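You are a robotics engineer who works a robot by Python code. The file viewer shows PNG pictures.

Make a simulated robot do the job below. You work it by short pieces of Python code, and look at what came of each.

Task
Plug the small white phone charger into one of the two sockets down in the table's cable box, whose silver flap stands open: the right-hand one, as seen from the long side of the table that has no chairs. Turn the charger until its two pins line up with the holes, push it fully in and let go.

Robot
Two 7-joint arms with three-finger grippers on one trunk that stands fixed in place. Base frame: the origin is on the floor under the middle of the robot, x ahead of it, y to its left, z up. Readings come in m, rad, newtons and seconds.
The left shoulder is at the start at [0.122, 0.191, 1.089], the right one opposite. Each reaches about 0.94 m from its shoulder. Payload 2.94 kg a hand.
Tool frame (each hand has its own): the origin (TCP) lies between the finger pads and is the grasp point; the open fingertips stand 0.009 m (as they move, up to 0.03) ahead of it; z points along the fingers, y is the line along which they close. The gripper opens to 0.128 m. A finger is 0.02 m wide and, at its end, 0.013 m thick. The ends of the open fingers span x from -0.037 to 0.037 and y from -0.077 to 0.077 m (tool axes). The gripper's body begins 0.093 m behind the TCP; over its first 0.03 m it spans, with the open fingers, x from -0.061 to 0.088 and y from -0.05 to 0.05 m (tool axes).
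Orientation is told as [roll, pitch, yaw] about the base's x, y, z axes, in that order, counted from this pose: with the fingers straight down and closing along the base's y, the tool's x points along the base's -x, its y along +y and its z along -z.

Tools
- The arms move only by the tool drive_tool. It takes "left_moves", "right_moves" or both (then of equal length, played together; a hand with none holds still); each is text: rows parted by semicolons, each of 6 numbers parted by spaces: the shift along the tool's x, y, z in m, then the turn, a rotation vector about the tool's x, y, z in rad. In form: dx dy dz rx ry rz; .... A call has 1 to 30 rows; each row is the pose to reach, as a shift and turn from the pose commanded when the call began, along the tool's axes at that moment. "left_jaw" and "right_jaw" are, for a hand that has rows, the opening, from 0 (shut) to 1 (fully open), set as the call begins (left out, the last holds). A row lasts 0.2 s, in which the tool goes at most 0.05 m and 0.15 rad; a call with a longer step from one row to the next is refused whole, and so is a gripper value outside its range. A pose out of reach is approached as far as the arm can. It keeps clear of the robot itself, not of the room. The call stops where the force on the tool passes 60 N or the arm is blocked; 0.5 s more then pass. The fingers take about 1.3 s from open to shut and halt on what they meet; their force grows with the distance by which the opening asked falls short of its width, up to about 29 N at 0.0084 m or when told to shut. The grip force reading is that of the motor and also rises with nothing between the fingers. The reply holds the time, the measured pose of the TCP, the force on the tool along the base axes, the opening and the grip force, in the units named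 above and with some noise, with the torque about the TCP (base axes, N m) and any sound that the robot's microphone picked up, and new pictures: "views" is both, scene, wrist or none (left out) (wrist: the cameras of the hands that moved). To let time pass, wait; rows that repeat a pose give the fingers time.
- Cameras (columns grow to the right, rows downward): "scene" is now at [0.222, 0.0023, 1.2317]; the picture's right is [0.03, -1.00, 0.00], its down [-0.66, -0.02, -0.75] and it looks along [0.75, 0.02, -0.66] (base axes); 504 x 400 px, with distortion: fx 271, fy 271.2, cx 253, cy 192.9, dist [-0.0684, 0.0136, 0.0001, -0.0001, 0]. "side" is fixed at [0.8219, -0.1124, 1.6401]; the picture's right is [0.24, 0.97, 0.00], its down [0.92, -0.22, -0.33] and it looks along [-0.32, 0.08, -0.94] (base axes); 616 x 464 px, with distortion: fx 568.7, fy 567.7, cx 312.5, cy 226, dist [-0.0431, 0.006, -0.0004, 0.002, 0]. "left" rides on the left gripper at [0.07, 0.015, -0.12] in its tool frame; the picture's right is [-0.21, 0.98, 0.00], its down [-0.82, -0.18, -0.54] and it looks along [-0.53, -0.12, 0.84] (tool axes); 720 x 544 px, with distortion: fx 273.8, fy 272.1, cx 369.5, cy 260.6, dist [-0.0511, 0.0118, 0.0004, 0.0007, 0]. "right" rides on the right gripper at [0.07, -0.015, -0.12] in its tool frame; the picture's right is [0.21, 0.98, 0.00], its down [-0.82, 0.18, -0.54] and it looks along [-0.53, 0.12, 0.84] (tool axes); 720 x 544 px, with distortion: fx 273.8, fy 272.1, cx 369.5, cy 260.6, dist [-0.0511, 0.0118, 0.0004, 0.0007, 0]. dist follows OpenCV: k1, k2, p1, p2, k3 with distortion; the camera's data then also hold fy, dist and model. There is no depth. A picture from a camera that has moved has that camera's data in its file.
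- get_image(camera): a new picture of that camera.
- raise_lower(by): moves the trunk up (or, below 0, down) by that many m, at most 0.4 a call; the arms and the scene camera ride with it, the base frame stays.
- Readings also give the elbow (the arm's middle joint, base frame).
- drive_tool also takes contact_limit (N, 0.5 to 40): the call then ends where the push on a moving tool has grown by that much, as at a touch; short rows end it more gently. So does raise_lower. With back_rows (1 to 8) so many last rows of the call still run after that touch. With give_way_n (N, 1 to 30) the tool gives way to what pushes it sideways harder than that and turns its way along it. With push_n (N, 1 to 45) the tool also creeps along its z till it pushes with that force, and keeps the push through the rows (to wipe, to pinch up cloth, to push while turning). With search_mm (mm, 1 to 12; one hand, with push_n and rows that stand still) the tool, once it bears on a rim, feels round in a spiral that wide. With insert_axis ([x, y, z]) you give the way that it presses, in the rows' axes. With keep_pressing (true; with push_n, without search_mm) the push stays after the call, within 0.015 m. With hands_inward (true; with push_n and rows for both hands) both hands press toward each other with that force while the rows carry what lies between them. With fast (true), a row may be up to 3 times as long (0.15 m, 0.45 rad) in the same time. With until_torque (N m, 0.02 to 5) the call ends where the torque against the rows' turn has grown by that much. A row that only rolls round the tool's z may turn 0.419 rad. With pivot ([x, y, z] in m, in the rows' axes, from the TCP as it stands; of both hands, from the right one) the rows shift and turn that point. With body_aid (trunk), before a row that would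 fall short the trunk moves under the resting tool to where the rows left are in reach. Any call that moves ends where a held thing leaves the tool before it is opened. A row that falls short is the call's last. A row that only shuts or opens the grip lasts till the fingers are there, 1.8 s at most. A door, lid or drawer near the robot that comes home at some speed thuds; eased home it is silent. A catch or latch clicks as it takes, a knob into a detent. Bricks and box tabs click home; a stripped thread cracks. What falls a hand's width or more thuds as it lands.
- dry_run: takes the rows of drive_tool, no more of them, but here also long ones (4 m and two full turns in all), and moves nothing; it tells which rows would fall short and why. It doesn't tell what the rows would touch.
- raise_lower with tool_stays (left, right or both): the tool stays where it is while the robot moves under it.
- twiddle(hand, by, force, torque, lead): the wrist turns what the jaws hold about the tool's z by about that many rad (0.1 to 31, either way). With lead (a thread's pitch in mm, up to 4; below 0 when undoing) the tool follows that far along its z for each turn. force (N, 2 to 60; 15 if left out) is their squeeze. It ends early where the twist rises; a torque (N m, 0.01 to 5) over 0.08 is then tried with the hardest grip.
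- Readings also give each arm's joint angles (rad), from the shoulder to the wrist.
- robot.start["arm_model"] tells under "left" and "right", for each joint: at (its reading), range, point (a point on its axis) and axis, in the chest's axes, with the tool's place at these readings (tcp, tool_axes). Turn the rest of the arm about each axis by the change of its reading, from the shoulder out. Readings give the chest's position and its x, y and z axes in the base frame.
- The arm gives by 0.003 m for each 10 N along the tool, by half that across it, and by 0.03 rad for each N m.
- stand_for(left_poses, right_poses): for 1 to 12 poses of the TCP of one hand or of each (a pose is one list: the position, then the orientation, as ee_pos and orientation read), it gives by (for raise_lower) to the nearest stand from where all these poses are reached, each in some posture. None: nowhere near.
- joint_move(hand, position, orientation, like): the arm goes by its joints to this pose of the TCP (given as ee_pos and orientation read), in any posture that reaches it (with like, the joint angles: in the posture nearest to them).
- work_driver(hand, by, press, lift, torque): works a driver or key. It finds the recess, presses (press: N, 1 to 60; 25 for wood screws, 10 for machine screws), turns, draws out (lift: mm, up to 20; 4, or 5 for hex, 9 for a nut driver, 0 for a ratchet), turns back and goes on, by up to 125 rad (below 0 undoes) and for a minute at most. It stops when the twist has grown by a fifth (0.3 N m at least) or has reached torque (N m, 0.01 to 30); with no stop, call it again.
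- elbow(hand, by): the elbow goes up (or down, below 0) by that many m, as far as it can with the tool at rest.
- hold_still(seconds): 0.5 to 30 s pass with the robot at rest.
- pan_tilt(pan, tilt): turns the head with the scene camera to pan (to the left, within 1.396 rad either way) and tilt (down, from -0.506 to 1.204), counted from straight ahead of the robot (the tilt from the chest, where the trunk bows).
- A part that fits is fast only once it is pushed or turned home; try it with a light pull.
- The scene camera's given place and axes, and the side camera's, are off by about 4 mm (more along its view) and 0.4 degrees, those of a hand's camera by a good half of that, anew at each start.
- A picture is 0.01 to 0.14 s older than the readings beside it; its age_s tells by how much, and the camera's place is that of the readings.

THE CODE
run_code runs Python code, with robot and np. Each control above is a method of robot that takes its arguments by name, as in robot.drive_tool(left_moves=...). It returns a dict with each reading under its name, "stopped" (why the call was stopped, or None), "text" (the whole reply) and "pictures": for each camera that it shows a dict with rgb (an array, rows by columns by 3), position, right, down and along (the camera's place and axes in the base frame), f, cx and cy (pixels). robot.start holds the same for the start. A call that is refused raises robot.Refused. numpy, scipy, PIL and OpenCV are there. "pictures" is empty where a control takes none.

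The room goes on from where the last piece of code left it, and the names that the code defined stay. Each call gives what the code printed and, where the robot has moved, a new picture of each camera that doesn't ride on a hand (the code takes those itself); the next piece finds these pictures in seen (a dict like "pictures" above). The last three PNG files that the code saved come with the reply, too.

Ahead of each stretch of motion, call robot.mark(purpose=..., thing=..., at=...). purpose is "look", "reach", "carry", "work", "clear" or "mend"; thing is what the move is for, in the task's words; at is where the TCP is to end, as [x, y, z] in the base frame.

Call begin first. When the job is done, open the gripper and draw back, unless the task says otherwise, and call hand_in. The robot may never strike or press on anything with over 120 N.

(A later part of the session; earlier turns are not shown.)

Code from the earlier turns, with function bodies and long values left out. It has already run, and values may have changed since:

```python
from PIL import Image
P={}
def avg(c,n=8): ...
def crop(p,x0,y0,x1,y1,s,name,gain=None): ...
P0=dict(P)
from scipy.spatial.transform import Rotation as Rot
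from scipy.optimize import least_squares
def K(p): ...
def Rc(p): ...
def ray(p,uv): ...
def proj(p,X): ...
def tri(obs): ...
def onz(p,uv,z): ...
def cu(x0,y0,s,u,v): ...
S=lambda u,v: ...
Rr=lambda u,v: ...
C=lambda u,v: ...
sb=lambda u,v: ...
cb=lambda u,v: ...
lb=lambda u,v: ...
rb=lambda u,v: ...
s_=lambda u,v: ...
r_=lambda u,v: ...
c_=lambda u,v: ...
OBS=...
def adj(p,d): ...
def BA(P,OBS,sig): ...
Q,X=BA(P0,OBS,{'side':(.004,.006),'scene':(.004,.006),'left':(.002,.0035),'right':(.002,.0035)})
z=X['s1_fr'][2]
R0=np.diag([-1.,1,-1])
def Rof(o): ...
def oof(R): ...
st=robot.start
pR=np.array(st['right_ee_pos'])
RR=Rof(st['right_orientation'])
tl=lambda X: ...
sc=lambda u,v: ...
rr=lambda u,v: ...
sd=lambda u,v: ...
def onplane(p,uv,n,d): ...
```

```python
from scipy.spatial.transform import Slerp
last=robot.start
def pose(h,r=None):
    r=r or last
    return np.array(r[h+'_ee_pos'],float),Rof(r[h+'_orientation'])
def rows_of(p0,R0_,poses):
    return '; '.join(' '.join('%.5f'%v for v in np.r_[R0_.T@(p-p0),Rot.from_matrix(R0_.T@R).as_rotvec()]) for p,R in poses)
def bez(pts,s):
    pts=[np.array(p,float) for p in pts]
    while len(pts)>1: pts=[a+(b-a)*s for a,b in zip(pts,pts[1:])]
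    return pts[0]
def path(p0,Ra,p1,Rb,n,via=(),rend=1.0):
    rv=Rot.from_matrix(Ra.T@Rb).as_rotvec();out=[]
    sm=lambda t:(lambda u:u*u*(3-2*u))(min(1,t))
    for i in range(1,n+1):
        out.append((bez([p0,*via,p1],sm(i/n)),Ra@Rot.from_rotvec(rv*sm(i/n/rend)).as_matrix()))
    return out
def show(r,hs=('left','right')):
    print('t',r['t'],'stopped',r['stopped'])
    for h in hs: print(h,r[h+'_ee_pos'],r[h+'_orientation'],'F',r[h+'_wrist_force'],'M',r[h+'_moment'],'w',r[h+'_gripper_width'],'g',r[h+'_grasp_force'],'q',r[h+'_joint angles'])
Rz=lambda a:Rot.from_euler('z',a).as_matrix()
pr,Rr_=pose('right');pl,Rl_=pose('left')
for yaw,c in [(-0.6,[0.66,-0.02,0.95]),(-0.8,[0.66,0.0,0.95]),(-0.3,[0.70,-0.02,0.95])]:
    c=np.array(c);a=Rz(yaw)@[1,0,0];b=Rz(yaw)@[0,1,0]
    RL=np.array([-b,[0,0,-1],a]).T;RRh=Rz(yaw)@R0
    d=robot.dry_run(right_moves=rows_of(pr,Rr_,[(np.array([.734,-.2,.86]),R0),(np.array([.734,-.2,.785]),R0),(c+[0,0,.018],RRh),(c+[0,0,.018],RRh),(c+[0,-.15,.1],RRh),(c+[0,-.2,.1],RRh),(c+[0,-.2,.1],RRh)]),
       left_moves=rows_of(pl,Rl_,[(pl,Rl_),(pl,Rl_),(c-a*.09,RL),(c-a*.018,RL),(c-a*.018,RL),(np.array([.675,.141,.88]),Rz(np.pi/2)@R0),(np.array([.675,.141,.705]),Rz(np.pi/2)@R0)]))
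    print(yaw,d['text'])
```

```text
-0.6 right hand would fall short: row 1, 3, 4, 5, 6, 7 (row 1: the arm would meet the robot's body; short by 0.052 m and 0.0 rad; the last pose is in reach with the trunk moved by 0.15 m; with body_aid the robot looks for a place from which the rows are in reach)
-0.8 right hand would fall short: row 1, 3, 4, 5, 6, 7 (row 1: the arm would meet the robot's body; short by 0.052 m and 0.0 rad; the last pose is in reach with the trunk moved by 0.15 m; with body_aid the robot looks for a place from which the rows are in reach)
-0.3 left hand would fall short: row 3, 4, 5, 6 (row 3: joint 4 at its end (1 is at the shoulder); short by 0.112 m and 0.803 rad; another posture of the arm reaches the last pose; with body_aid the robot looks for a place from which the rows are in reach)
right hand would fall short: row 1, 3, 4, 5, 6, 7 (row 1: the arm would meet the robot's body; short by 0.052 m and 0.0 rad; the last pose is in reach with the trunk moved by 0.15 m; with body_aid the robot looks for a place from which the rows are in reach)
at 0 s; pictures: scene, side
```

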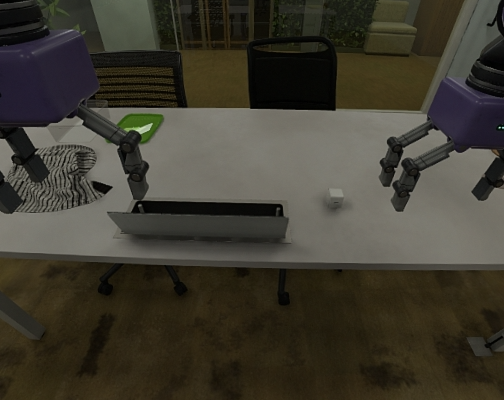

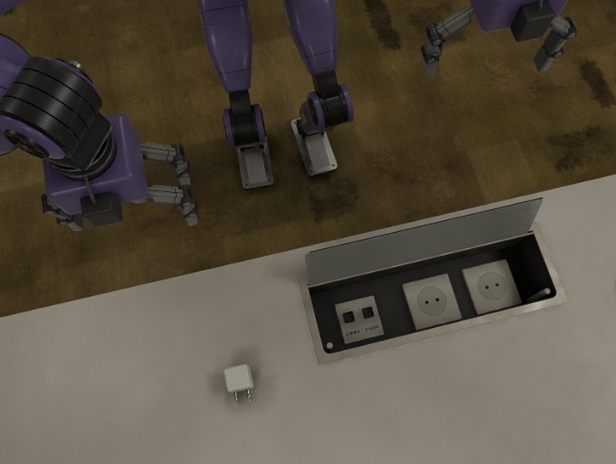

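```python
AM=robot.start['arm_model']
def fk(h,q,r=None):
    r=r or last;m=AM[h];R=np.eye(3);t=np.zeros(3);pts=[]
    for i in range(7):
        p=np.array(m['point'][i]);a=np.array(m['axis'][i]);a/=np.linalg.norm(a)
        pts.append(R@p+t)
        Ri=Rot.from_rotvec(a*(q[i]-m['at'][i])).as_matrix()
        t=t+R@(p-Ri@p);R=R@Ri
    Cx=np.array(r['chest axes']).T;cp=np.array(r['chest position'])
    return cp+Cx@(R@m['tcp']+t),Cx@R@np.array(m['tool_axes']).T,[cp+Cx@p for p in pts]
def ik(h,p,R,q0,r=None):
    lo,hi=np.array(AM[h]['range']).T;q0=np.clip(q0,lo+1e-3,hi-1e-3)
    def f(q):
        a,B,_=fk(h,q,r);return np.r_[(a-p)*10,Rot.from_matrix(R.T@B).as_rotvec()*3,(q-q0)*0.02]
    s=least_squares(f,q0,bounds=(lo,hi));return s.x,np.linalg.norm(s.fun[:6])
print(fk('right',last['right_joint angles']))
q=np.array(last['right_joint angles'])
Ry=lambda a:Rot.from_euler('y',a).as_matrix();Rx=lambda a:Rot.from_euler('x',a).as_matrix()
for z in [.86,.83,.81,.785]:
    print(z,ik('right',np.array([.734,-.2,z]),R0,q))
    print(robot.dry_run(right_moves=rows_of(pr,Rr_,path(pr,Rr_,np.array([.734,-.2,z]),R0,12)))['text'])
for pit in [-.1,-.2]:
    print(pit,robot.dry_run(right_moves=rows_of(pr,Rr_,path(pr,Rr_,np.array([.72,-.2,.85]),Ry(pit)@R0,12)))['text'])
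```

```text
(array([ 0.5201, -0.2678,  0.98  ]), array([[-1.    ,  0.0004,  0.0003],
       [ 0.0004,  1.    ,  0.001 ],
       [-0.0003,  0.0009, -1.    ]]), [array([ 0.0904, -0.1255,  1.0815]), array([ 0.1196, -0.1922,  1.0858]), array([ 0.1685, -0.2899,  1.0876]), array([ 0.3084, -0.5045,  1.1031]), array([ 0.3922, -0.4423,  1.1435]), array([ 0.52  , -0.2681,  1.2181]), array([ 0.52  , -0.2681,  1.163 ])])
0.86 (array([ 1.7958,  0.9599, -0.8625,  1.2072, -1.8111,  1.758 , -2.5479]), np.float64(0.00039232068551243906))
right hand would fall short: row 10, 11, 12 (row 10: the arm would meet the robot's body; short by 0.011 m and 0.0 rad; the last pose is in reach with the trunk moved by 0.05 m; with body_aid the robot looks for a place from which the rows are in reach)
0.83 (array([ 1.7557,  0.9484, -0.8734,  1.2035, -1.8287,  1.7113, -2.5521]), np.float64(0.00038813836415132585))
every row is in reach
0.81 (array([ 1.7307,  0.9389, -0.8814,  1.1965, -1.8409,  1.6798, -2.5565]), np.float64(0.00038882255018491237))
every row is in reach
0.785 (array([ 1.7014,  0.9247, -0.8923,  1.1825, -1.8564,  1.64  , -2.5639]), np.float64(0.0003937895513529635))
every row is in reach
-0.1 every row is in reach
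-0.2 every row is in reach
at 0 s; pictures: scene, side
```

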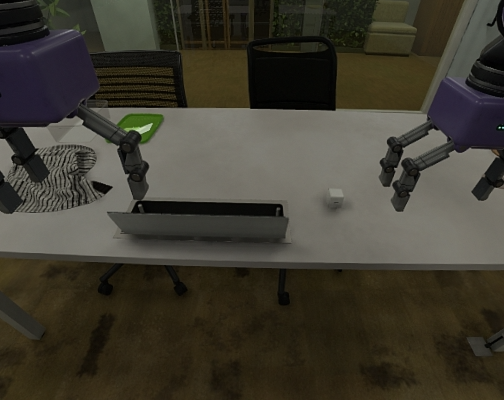

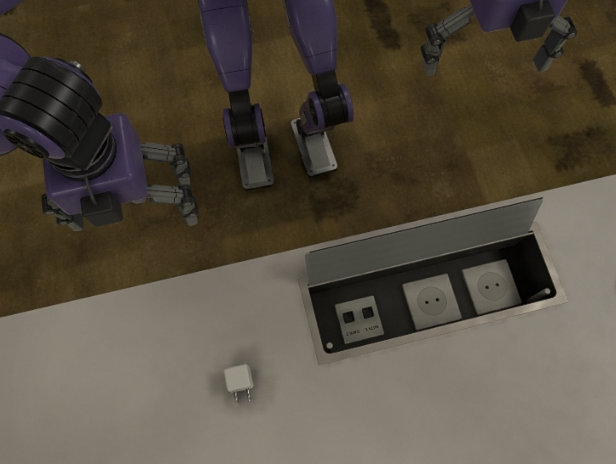

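```python
def hand_poses(yaw,tilt,c):
    M=Rz(yaw)@Ry(tilt);a,b,cc=M.T
    return M,(c+cc*.018,M@R0),(c-a*.018,np.array([-b,-cc,a]).T)
qg=ik('right',np.array([.734,-.2,.785]),R0,np.array(last['right_joint angles']))[0]
for yaw,tilt,c in [(-0.8,0.0,[.70,-.05,.92]),(-1.0,0.3,[.68,-.03,.92]),(-1.2,0.4,[.68,-.03,.92]),(-1.4,0.5,[.68,-.03,.92]),(-1.2,0.2,[.68,-.05,.92])]:
    M,(p1,R1),(p2,R2)=hand_poses(yaw,tilt,np.array(c));a=M[:,0];cc=M[:,2]
    g=np.array([.734,-.2,.785])
    Rp=path(pr,Rr_,g,R0,6)+path(g,R0,p1,R1,12,via=[g+[0,0,.06]])+[(p1,R1),(p1+cc*.06,R1),(p1+cc*.06+[0,-.12,0],R1)]
    Lp=[(pl,Rl_)]*6+path(pl,Rl_,p2-a*.08,R2,12)+[(p2,R2)]*3
    Lq=path(p2,R2,np.array([.675,.141,.82]),Rz(np.pi/2)@R0,6)+[(np.array([.675,.141,.705]),Rz(np.pi/2)@R0)]
    d=robot.dry_run(right_moves=rows_of(pr,Rr_,Rp+[Rp[-1]]*7),left_moves=rows_of(pl,Rl_,Lp+Lq))
    print(yaw,tilt,d['text']);print(ik('right',p1,R1,qg),ik('left',p2,R2,np.array(last['left_joint angles'])))
```

```text
-0.8 0.0 right hand would fall short: row 11, 12, 13, 14, 15, 16, 17, 18, 19, 20, 21, 22, 23, 24, 25, 26, 27, 28 (row 11: the arm would meet the robot's body; short by 0.01 m and 0.052 rad; the last pose is in reach with the trunk moved by 0.15 m; with body_aid the robot looks for a place from which the rows are in reach)
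(array([ 1.9462,  0.7429, -0.8179,  1.2778, -1.8172,  1.9341, -1.4534]), np.float64(0.0002324956505976853)) (array([ 0.9317,  0.392 , -0.1508,  1.9468, -2.274 ,  0.6244, -1.9123]), np.float64(0.0005216585872912482))
-1.0 0.3 right hand would fall short: row 10, 11, 12, 13, 14, 15, 16, 17, 18, 19, 20, 21, 22, 23, 24, 25, 26, 27, 28 (row 10: the arm would meet the robot's body; short by 0.008 m and 0.052 rad; the last pose is in reach with the trunk moved by 0.15 m; with body_aid the robot looks for a place from which the rows are in reach)
(array([ 1.905 ,  0.7771, -0.7706,  1.2183, -1.5645,  1.8565, -1.2761]), np.float64(0.00026441486814671536)) (array([ 1.1024,  0.7717, -0.2779,  1.9556, -1.9757,  0.8254, -1.7749]), np.float64(0.0003721344126244544))
-1.2 0.4 right hand would fall short: row 11, 12, 13, 14, 15, 16, 17, 18, 19, 20, 21, 22, 23, 24, 25, 26, 27, 28 (row 11: the arm would meet the robot's body; short by 0.02 m and 0.14 rad; the last pose is in reach with the trunk moved by 0.1 m; with body_aid the robot looks for a place from which the rows are in reach)
(array([ 1.8524,  0.8316, -0.7389,  1.2697, -1.4953,  1.7649, -1.0914]), np.float64(0.0003081557932589994)) (array([ 1.2445,  0.8781, -0.3719,  1.8051, -1.6147,  0.9042, -2.036 ]), np.float64(0.00024698309615446925))
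-1.4 0.5 right hand would fall short: row 12, 13, 14, 15, 16, 17, 18, 19, 20, 21, 22, 23, 24, 25, 26, 27, 28 (row 12: the arm would meet the robot's body; short by 0.028 m and 0.192 rad; the last pose is in reach with the trunk moved by 0.05 m; with body_aid the robot looks for a place from which the rows are in reach)
(array([ 1.7799,  0.8994, -0.7021,  1.3653, -1.4473,  1.638 , -0.9012]), np.float64(0.00036074884341714345)) (array([ 1.3783,  0.8702, -0.4176,  1.63  , -1.4191,  1.112 , -2.2641]), np.float64(0.00020859513146491624))
-1.2 0.2 right hand would fall short: row 12, 13, 14, 15, 16, 17, 18, 19, 20, 21, 22, 23, 24, 25, 26, 27, 28 (row 12: the arm would meet the robot's body; short by 0.016 m and 0.087 rad; the last pose is in reach with the trunk moved by 0.1 m; with body_aid the robot looks for a place from which the rows are in reach)
(array([ 1.8787,  0.8233, -0.7577,  1.3359, -1.6434,  1.8587, -1.0431]), np.float64(0.00032403897772364886)) (array([ 1.1421,  0.7578, -0.3074,  1.7859, -1.5525,  0.778 , -2.2166]), np.float64(0.0002839063927544255))
at 0 s; pictures: scene, side
```

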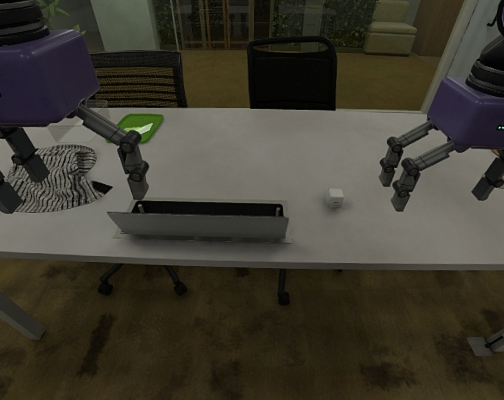

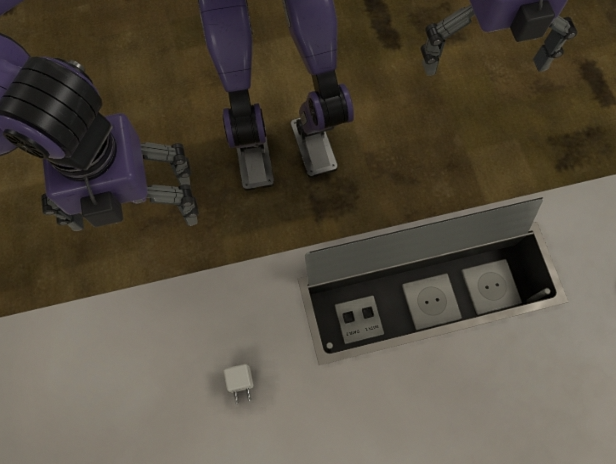

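```python
def hand_poses(yaw,tilt,lean,c):
    M=Ry(-lean)@Rz(yaw)@Ry(tilt);a,b,cc=M.T
    return M,(c+cc*.018,M@R0),(c-a*.018,np.array([-b,-cc,a]).T)
for yaw,tilt,lean,c in [(-1.2,0.5,0.35,[.68,-.03,.92]),(-1.2,0.6,0.45,[.68,-.03,.92]),(-1.0,0.5,0.4,[.70,-.05,.92]),(-1.4,0.6,0.35,[.68,-.02,.92]),(-1.2,0.5,0.25,[.68,-.03,.91])]:
    M,(p1,R1),(p2,R2)=hand_poses(yaw,tilt,lean,np.array(c));a=M[:,0];cc=M[:,2]
    g=np.array([.734,-.2,.785])
    Rp=path(pr,Rr_,g,R0,6)+path(g,R0,p1,R1,12,via=[g+[0,0,.04]])+[(p1,R1),(p1+cc*.06,R1),(p1+cc*.06+[0,-.12,0],R1)]
    Lp=[(pl,Rl_)]*6+path(pl,Rl_,p2-a*.08,R2,12)+[(p2,R2)]*3
    Lq=path(p2,R2,np.array([.675,.141,.82]),Rz(np.pi/2)@R0,6)+[(np.array([.675,.141,.705]),Rz(np.pi/2)@R0)]
    d=robot.dry_run(right_moves=rows_of(pr,Rr_,Rp+[Rp[-1]]*7),left_moves=rows_of(pl,Rl_,Lp+Lq))
    print(yaw,tilt,lean,a,cc,d['text']);print(ik('right',p1,R1,qg)[0],ik('left',p2,R2,np.array(last['left_joint angles']))[0])
```

```text
-1.2 0.5 0.35 [ 0.4631 -0.8179 -0.3413] [-0.1377 -0.4468  0.8839] every row is in reach
[ 1.6689  0.9314 -0.596   1.6166 -1.6641  1.5578 -1.0821] [ 1.1752  0.8731 -0.3674  1.9187 -1.8504  0.795  -2.1482]
-1.2 0.6 0.45 [ 0.5149 -0.7692 -0.3783] [-0.1748 -0.5263  0.8322] every row is in reach
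[ 1.5956  0.9596 -0.5444  1.6646 -1.6481  1.465  -1.1493] [ 1.1916  0.882  -0.3918  1.9711 -2.0078  0.8285 -2.0678]
-1.0 0.5 0.4 [ 0.6234 -0.7385 -0.2569] [-0.1032 -0.4034  0.9092] right hand would fall short: row 20, 21 (row 20: the arm would meet the robot's body; short by 0.049 m and 0.0 rad; another posture of the arm reaches the last pose; with body_aid the robot looks for a place from which the rows are in reach)
[ 1.7292  0.9279 -0.6391  1.4913 -1.6414  1.6048 -1.3617] [ 1.1215  0.7003 -0.3346  1.9647 -2.2704  0.7805 -1.8962]
-1.4 0.6 0.35 [ 0.3254 -0.8133 -0.4823] [-0.1929 -0.5564  0.8082] every row is in reach
[ 1.5641  0.9352 -0.5083  1.6838 -1.6746  1.4442 -0.9227] [ 1.3084  0.934  -0.4205  1.8101 -1.6351  0.9678 -2.349 ]
-1.2 0.5 0.25 [ 0.4267 -0.8179 -0.3858] [-0.0488 -0.4468  0.8933] right hand would fall short: row 20 (row 20: the arm would meet the robot's body; short by 0.029 m and 0.0 rad; another posture of the arm reaches the last pose; with body_aid the robot looks for a place from which the rows are in reach)
[ 1.704   0.9167 -0.6438  1.5214 -1.5894  1.5828 -1.0993] [ 1.201   0.8815 -0.3876  1.8865 -1.8003  0.835  -2.1007]
at 0 s; pictures: scene, side
```

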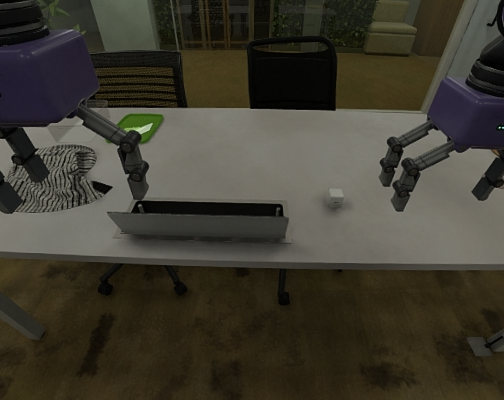

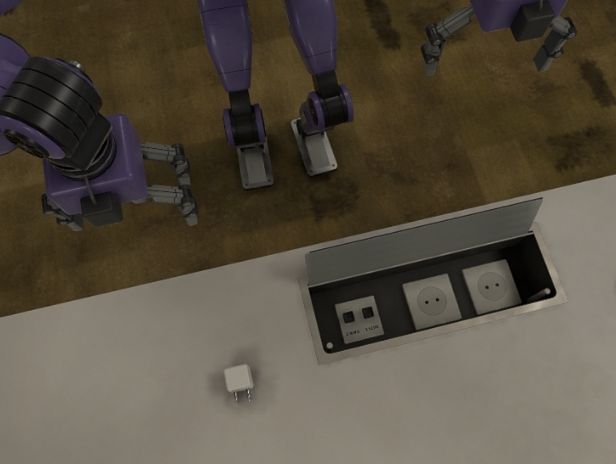

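```python
CMD={'right':pose('right'),'left':pose('left')}
def go(paths,dry=False,**kw):
    global last
    a={h+'_moves':rows_of(*CMD[h],pp) for h,pp in paths.items()}
    d=robot.dry_run(**a)['text']
    if dry or 'every row is in reach' not in d:
        print('DRY:',d);return None
    r=robot.drive_tool(**a,**kw);last=r
    for h,pp in paths.items(): CMD[h]=pp[-1] if r['stopped'] is None else pose(h)
    show(r,list(paths));return r
T=np.array([.734,-.2,.832])
robot.mark(purpose='reach',thing='small white phone charger',at=T.tolist())
r=go({'right':path(*CMD['right'],T,R0,12,via=[[.66,-.215,.90]])},right_jaw=0.43)
if r:
    P1={c:avg(c,5) for c in ['right','scene','side']};r1=last
    Image.fromarray(P1['right']['rgb'].astype(np.uint8)).save('a.png')
    crop(P1['scene'],290,90,400,230,7,'b.png')
```

```text
t 3.2 stopped None
right [0.734, -0.1993, 0.8323] [0.002, -0.001, -0.002] F [0.0, 0.4, -0.6] M [0.01, 0.0, 0.01] w 0.0547 g 0.0 q [1.611, 0.78, -0.463, 1.196, -2.166, 1.923, -2.648]
at 3 s; pictures: scene, side, a.png, b.png
```

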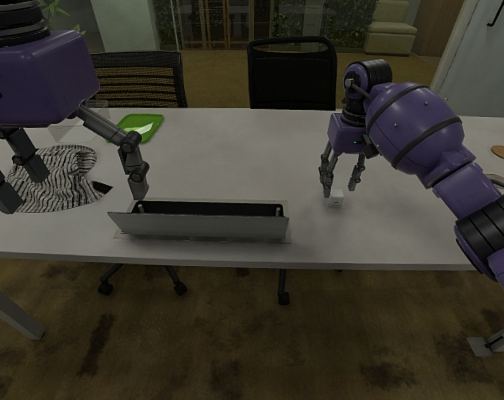

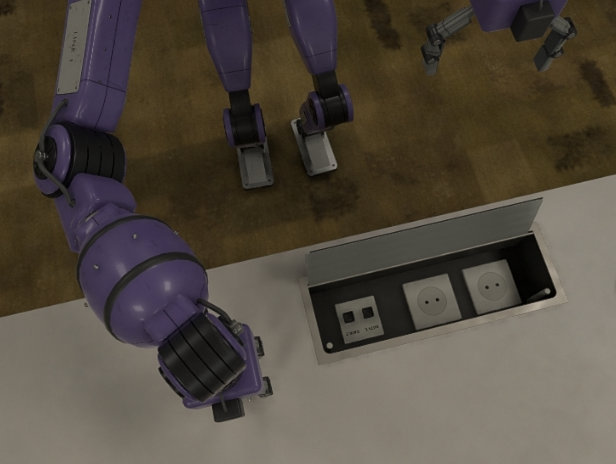

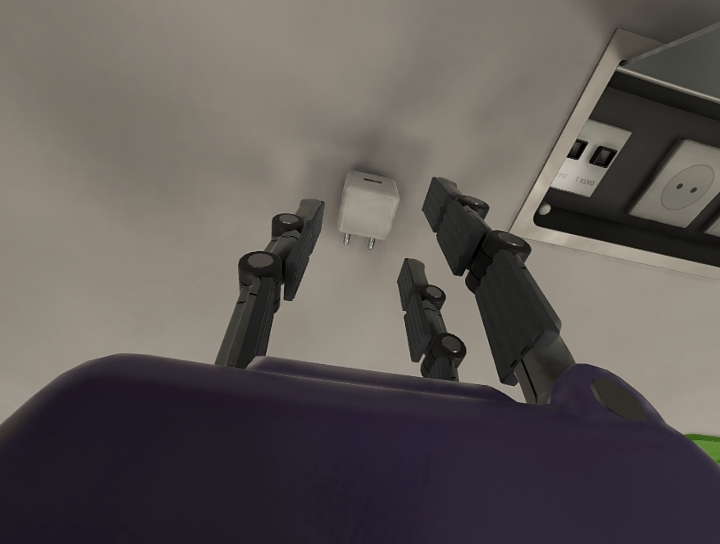

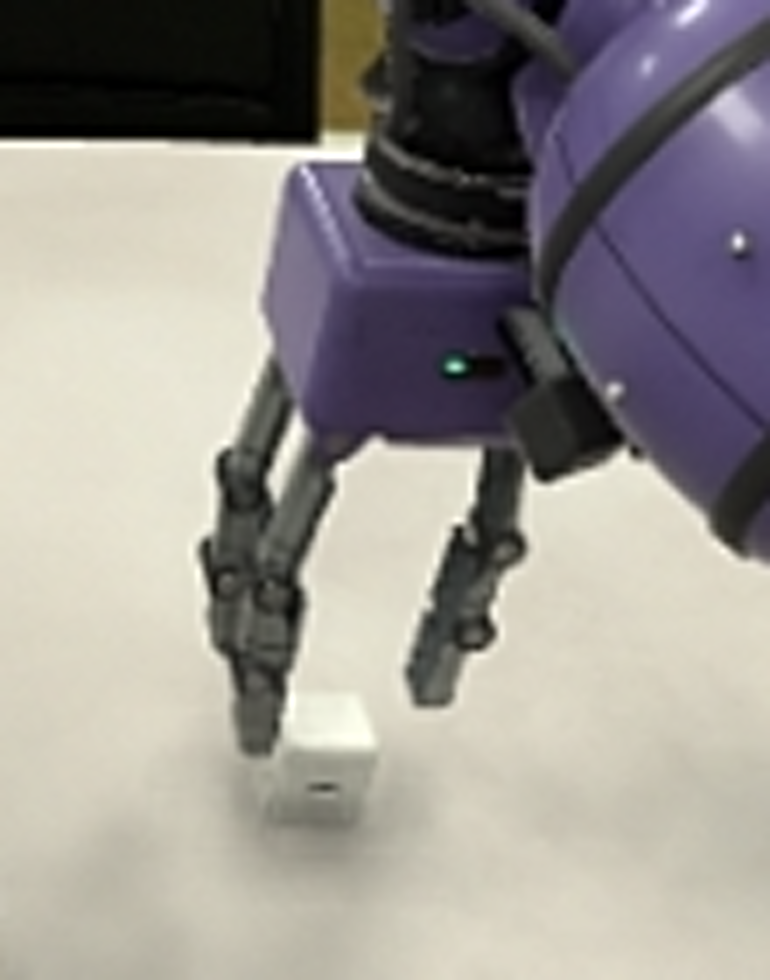

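```python
crop(P1['right'],325,160,415,260,10,'a.png')
crop(P1['right'],230,160,560,400,4,'b.png',gain=2.4)
crop(P1['right'],500,20,720,260,4,'c.png',gain=2.0)
print(last['text'])
```

```text
t: 3.2
left_ee_pos: [0.4427, 0.206, 1.0396]
left_orientation: [0.0, -0.001, 0.0]
left_wrist_force: [-0.7, 0.2, -0.8]
left_moment: [0.01, -0.02, -0.02]
left_gripper_width: 0.1278
left_grasp_force: 0.0
left_joint angles: [1.74, 1.442, -0.464, 2.206, -1.155, 2.009, -1.841]
left_elbow: [0.3388, 0.4828, 1.1246]
right_ee_pos: [0.734, -0.1993, 0.8323]
right_orientation: [0.002, -0.001, -0.002]
right_wrist_force: [0.0, 0.4, -0.6]
right_moment: [0.01, 0.0, 0.01]
right_gripper_width: 0.0547
right_grasp_force: 0.0
right_joint angles: [1.611, 0.78, -0.463, 1.196, -2.166, 1.923, -2.648]
right_elbow: [0.4381, -0.3275, 0.9735]
right joints allow a turn about the tool's z of: [5.585, -0.349]
trunk travel left (down, up): [-0.295, 0.252]
chest position: [0.0749, -0.0012, 1.0942]
chest axes: [[0.8215, 0.0, -0.5701], [0.0, 1.0, 0.0], [0.5701, 0.0, 0.8215]]
head pan, tilt: [0.026, 0.724]
at 3 s; pictures: a.png, b.png, c.png
```

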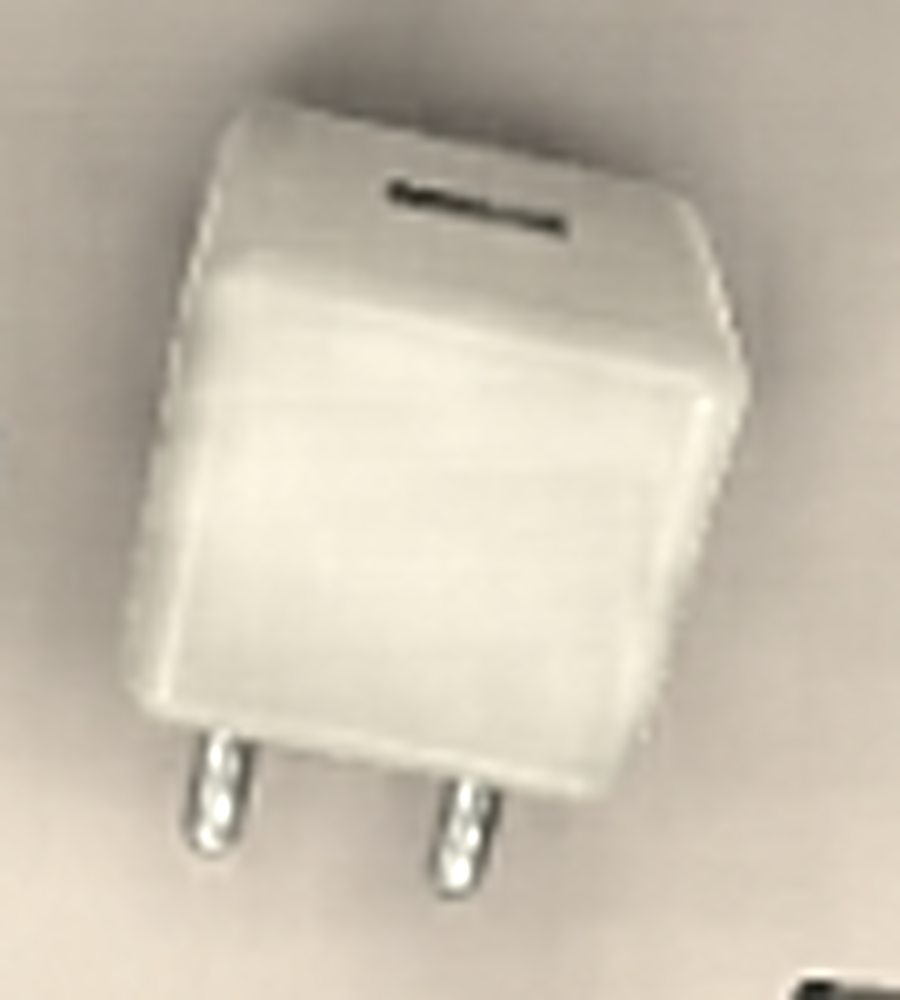

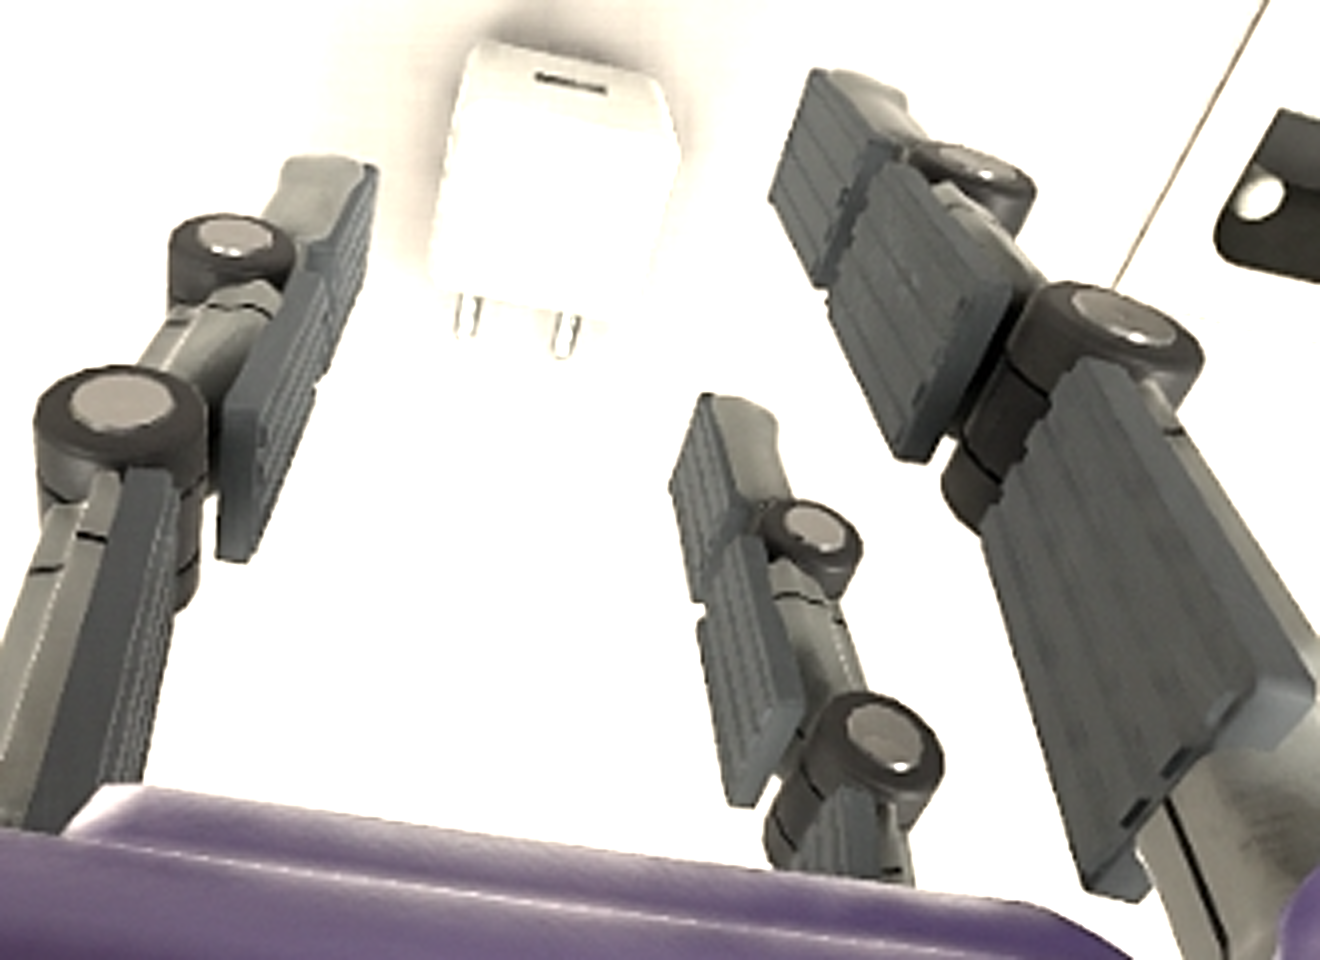

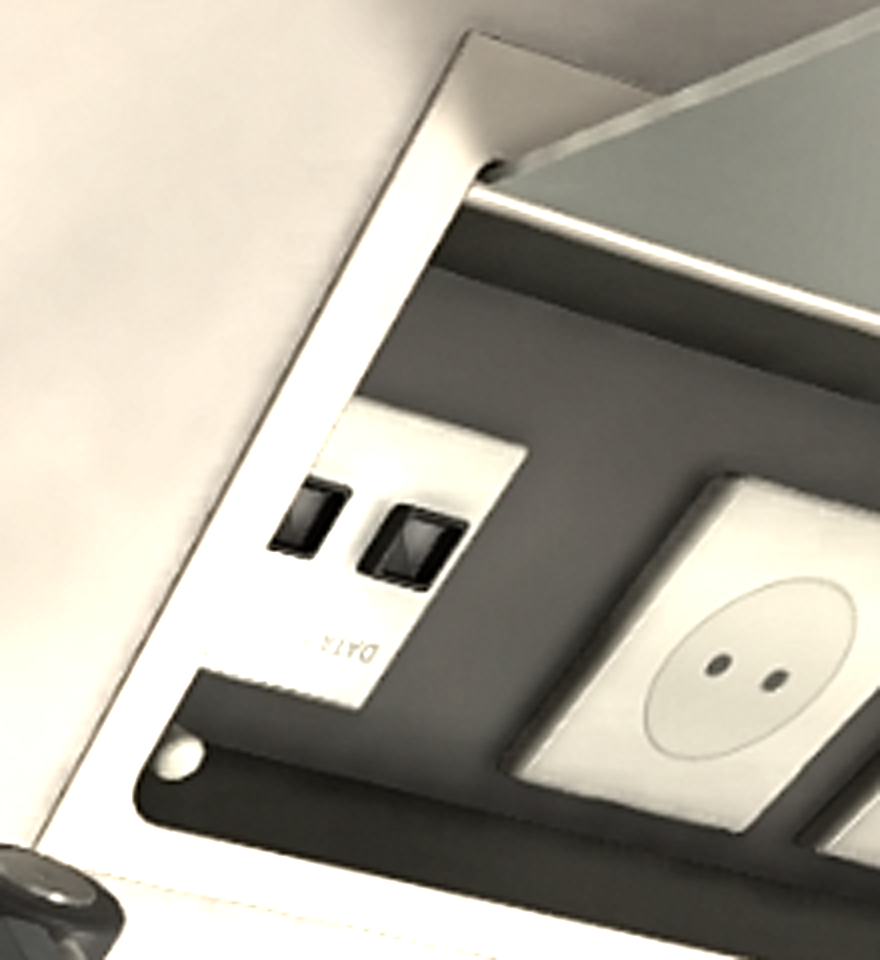

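```python
pR,RR=pose('right')
f1=lambda u,v:(P1['right'],cu(230,160,4,u,v))
for uv in [(812,70),(768,200),(872,145),(812,280),(703,395),(669,487),(730,510),(692,598)]: print(uv,onplane(*f1(*uv),[0,1,0],0.0274))
for uv in [(378,170),(365,275),(335,240)]: print(uv,onplane(*f1(*uv),[0,1,0],-0.0274))
for uv in [(975,163),(1122,315),(815,528),(883,736)]: print('k',uv,onplane(*f1(*uv),[0,1,0],0.0412))
for uv in [(235,236),(123,402)]: print('k',uv,onplane(*f1(*uv),[0,1,0],-0.0412))
PP=dict(P0);PP['r1']=P1['right']
q1=lambda u,v:('r1',cu(500,20,4,u,v)); q2=lambda u,v:('r1',cu(325,160,10,u,v))
OBS['fr_nr'].append(q1(469,29));OBS['post_r'].append(q1(178,760));OBS['data_fl'].append(q1(360,710));OBS['s1_fr'].append(q1(515,775));OBS['s1_fl'].append(q1(742,833))
OBS['h_r']=[sb(547,489),q1(718,664)];OBS['h_l']=[sb(589,478),q1(776,681)];OBS['s1_nr']=[sb(452,416),q1(742,474)]
OBS['usb'].append(q2(477,208));OBS['pin_r']=[s_(403,815),q2(210,853)];OBS['pin_l']=[s_(597,780),q2(455,896)]
Q,X=BA(PP,OBS,{'side':(.004,.006),'scene':(.004,.006),'left':(.002,.0035),'right':(.002,.0035),'r1':(.002,.0035)})
for uv in [(205,262),(745,385),(615,800),(130,705)]: print(onz(Q['r1'],q2(*uv)[1],0.785))
for uv in [(255,100),(685,188)]: print(onz(Q['r1'],q2(*uv)[1],0.7495))
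```

```text
(812, 70) [0.036  0.0274 0.033 ]
(768, 200) [0.0161 0.0274 0.033 ]
(872, 145) [ 0.0367  0.0274 -0.0003]
(812, 280) [0.0178 0.0274 0.0026]
(703, 395) [-0.0185  0.0274  0.0321]
(669, 487) [-0.039   0.0274  0.0336]
(730, 510) [-0.0177  0.0274  0.0005]
(692, 598) [-0.0361  0.0274  0.0021]
(378, 170) [ 0.0189 -0.0274  0.0068]
(365, 275) [ 0.0033 -0.0274  0.0091]
(335, 240) [ 0.0247 -0.0274 -0.0269]
k (975, 163) [0.0364 0.0412 0.0028]
k (1122, 315) [ 0.0369  0.0412 -0.0364]
k (815, 528) [-0.0199  0.0412  0.0028]
k (883, 736) [-0.0192  0.0412 -0.0359]
k (235, 236) [ 0.0125 -0.0412 -0.0055]
k (123, 402) [ 0.0143 -0.0412 -0.0434]
side [-0.0007  0.0006  0.0003  0.0051  0.0015  0.0004]
scene [-0.0067 -0.0026  0.0048 -0.0039 -0.0013 -0.0031]
left [ 0.0013 -0.0003 -0.0021 -0.      0.0027  0.0012]
right [-0.0007  0.0002  0.0005 -0.0003 -0.0009 -0.001 ]
r1 [ 0.0006  0.0005  0.0001  0.0016 -0.0007  0.0006]
fr_nr [ 0.6003 -0.0789  0.7488] [[-0.5, -0.3], [-0.3, -0.5], [0.0, -0.3], [-0.0, 0.1]]
fr_fr [ 0.741  -0.0792  0.7491] [[-0.2, -0.0], [-0.7, 0.0], [-0.0, 0.1]]
fr_fl [0.7401 0.3316 0.7509] [[0.1, -0.0], [-0.2, -0.0]]
fr_nl [0.6    0.332  0.7499] [[0.7, -0.2], [0.1, 0.1], [-0.3, -0.0], [-0.1, 0.0]]
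post_r [ 0.7159 -0.0556  0.7435] [[-0.2, 0.3], [0.1, -0.1], [0.4, 0.2], [0.1, -0.2]]
post_l [0.7145 0.3078 0.7454] [[-0.0, -0.0], [0.0, 0.0], [0.0, 0.0]]
flap_r [ 0.5892 -0.0633  0.8427] [[0.1, -0.0], [0.2, 0.0]]
flap_l [0.5895 0.3067 0.8471] [[-0.1, 0.1], [-0.3, 0.2], [-0.0, 0.2]]
in_nl [0.6145 0.3201 0.7501] [[-0.3, 0.0], [0.0, -0.2], [0.3, -0.1]]
jack1 [ 0.6677 -0.007   0.6714] [[-0.1, 0.2], [0.3, -0.1]]
data_fl [0.7096 0.0447 0.668 ] [[0.1, -0.1], [-0.2, 0.2], [0.0, -0.1]]
s1_fr [0.7161 0.0995 0.671 ] [[-0.2, -0.2], [0.0, 0.1], [0.0, -0.3], [-0.1, 0.3]]
s1_fl [0.716  0.1813 0.6714] [[0.2, 0.3], [-0.3, -0.1], [0.1, -0.1]]
c_nr [ 0.7183 -0.2175  0.7852] [[0.1, 0.1], [0.1, -0.0], [0.4, 0.0]]
c_nl [ 0.7177 -0.1836  0.7856] [[0.0, 0.1], [0.1, -0.1], [0.2, -0.1]]
c_fl [ 0.7498 -0.1839  0.7863] [[-0.1, 0.0], [0.0, 0.1], [-0.2, 0.1]]
c_fr [ 0.75   -0.2174  0.7848] [[0.2, -0.1], [-0.2, 0.1], [0.0, 0.1]]
usb [ 0.717  -0.201   0.7668] [[-0.1, 0.0], [0.2, 0.1], [0.1, 0.0]]
h_r [0.675  0.1306 0.6723] [[-0.0, -0.0], [-0.0, 0.0]]
h_l [0.6752 0.1495 0.6732] [[0.0, 0.2], [0.0, -0.1]]
s1_nr [0.6334 0.1006 0.6694] [[-0.0, -0.2], [-0.0, 0.1]]
pin_r [ 0.7698 -0.2104  0.7684] [[0.1, -0.0], [-0.0, 0.0]]
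pin_l [ 0.7707 -0.1909  0.7665] [[0.3, -0.2], [-0.2, 0.0]]
[ 0.7187 -0.2181  0.785 ]
[ 0.7194 -0.1833  0.785 ]
[ 0.7503 -0.184   0.785 ]
[ 0.75  -0.218  0.785]
[ 0.7175 -0.2173  0.7495]
[ 0.7171 -0.185   0.7495]
at 3 s; pictures: none, as the robot has not moved
```

```python
T=np.array([.750,-.2012,.789])
robot.mark(purpose='reach',thing='small white phone charger',at=T.tolist())
r=go({'right':path(*CMD['right'],T,R0,6,via=[[.749,-.2012,.818]])})
if r:
    P2={c:avg(c,5) for c in ['right','scene']};r2=last
    crop(P2['right'],230,130,560,400,4,'a.png',gain=1.7)
    crop(P2['scene'],290,110,400,230,7,'b.png')
```

```text
t 4.9 stopped None
right [0.7493, -0.1996, 0.7884] [0.002, -0.002, -0.002] F [-0.5, 0.2, -0.6] M [-0.02, -0.02, 0.02] w 0.0547 g 0.0 q [1.656, 0.819, -0.684, 1.084, -2.035, 1.737, -2.651]
at 5 s; pictures: scene, side, a.png, b.png
```

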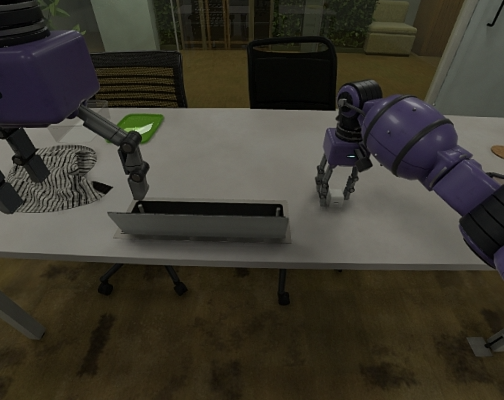

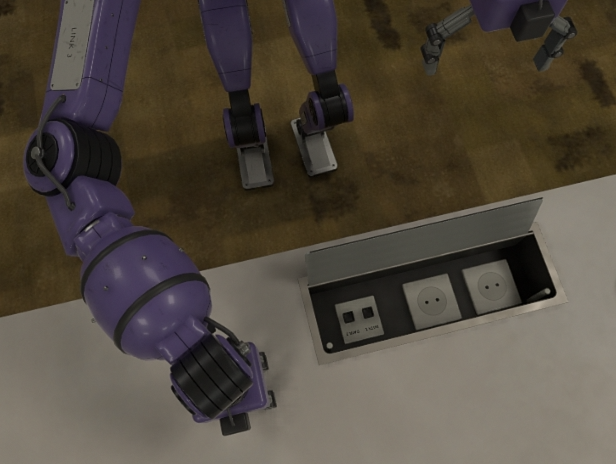

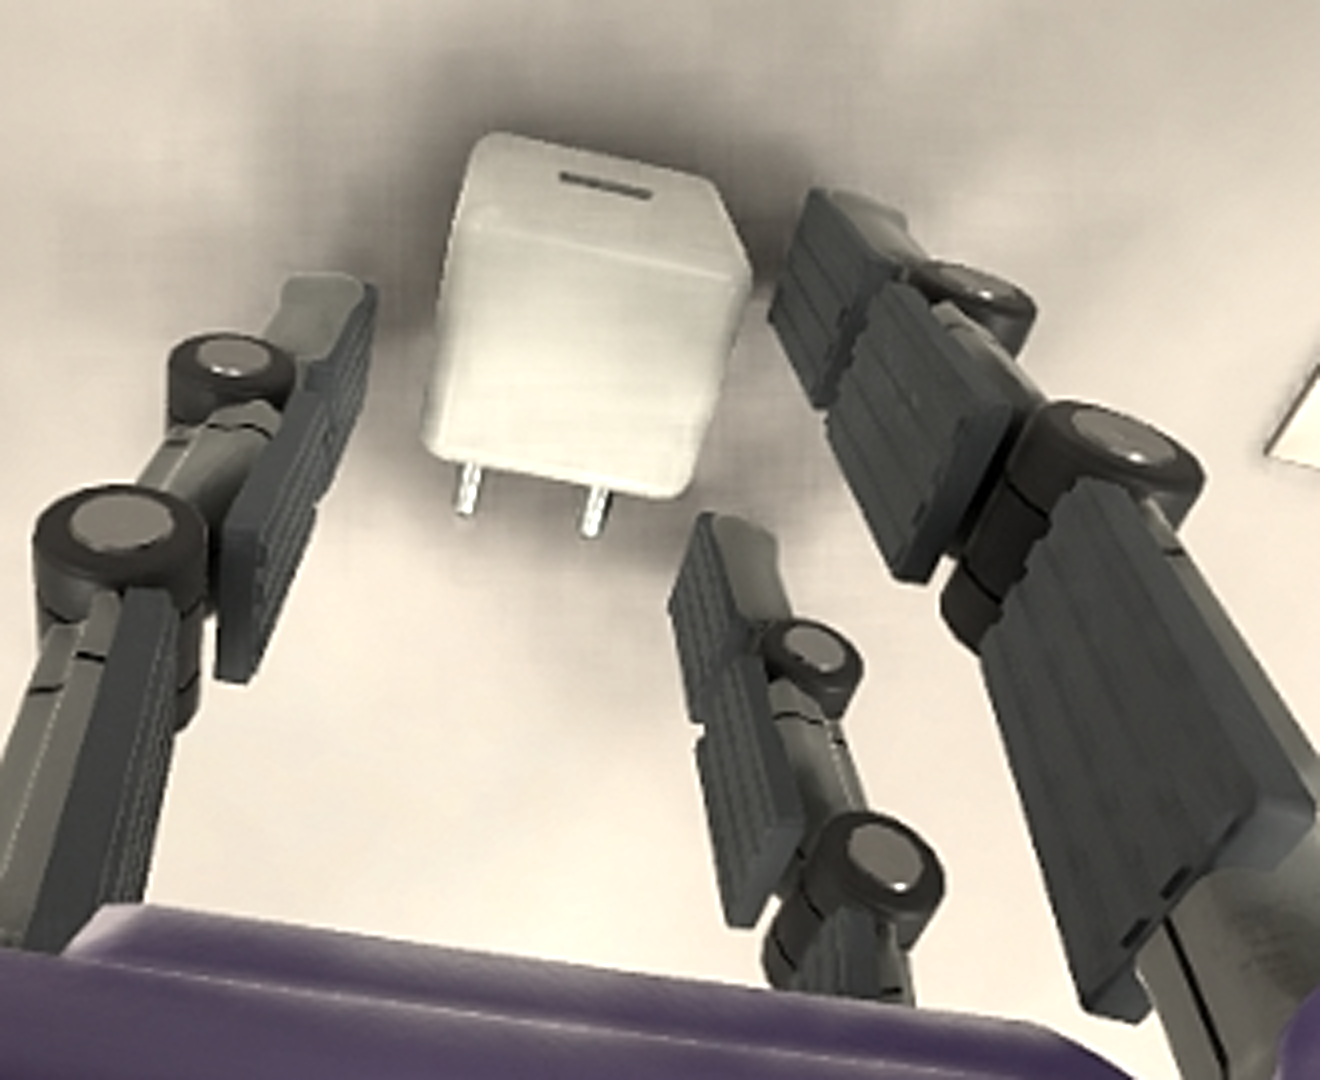

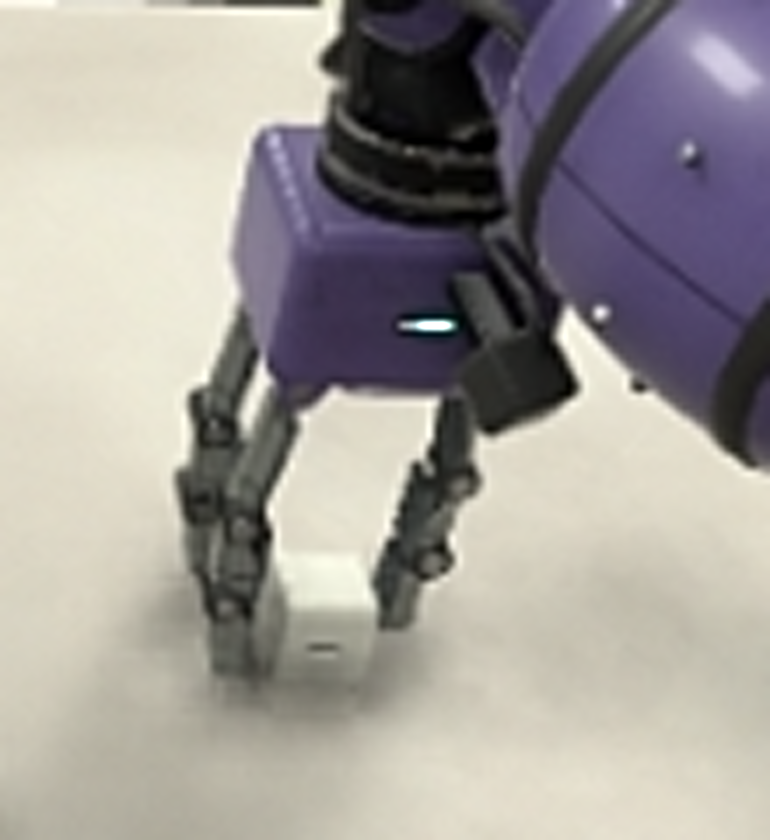

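```python
r=go({'right':[CMD['right']]},right_jaw=0.24)
P3={c:avg(c,5) for c in ['right','scene']};r3=last
crop(P3['right'],230,130,560,400,4,'a.png',gain=1.7)
crop(P3['scene'],290,110,400,230,7,'b.png')
```

```text
t 6.6 stopped None
right [0.7494, -0.1995, 0.7881] [0.003, -0.001, -0.003] F [-0.3, -0.2, 0.2] M [0.0, 0.04, 0.01] w 0.0361 g 14.5 q [1.656, 0.817, -0.684, 1.084, -2.035, 1.737, -2.653]
at 7 s; pictures: scene, side, a.png, b.png
```

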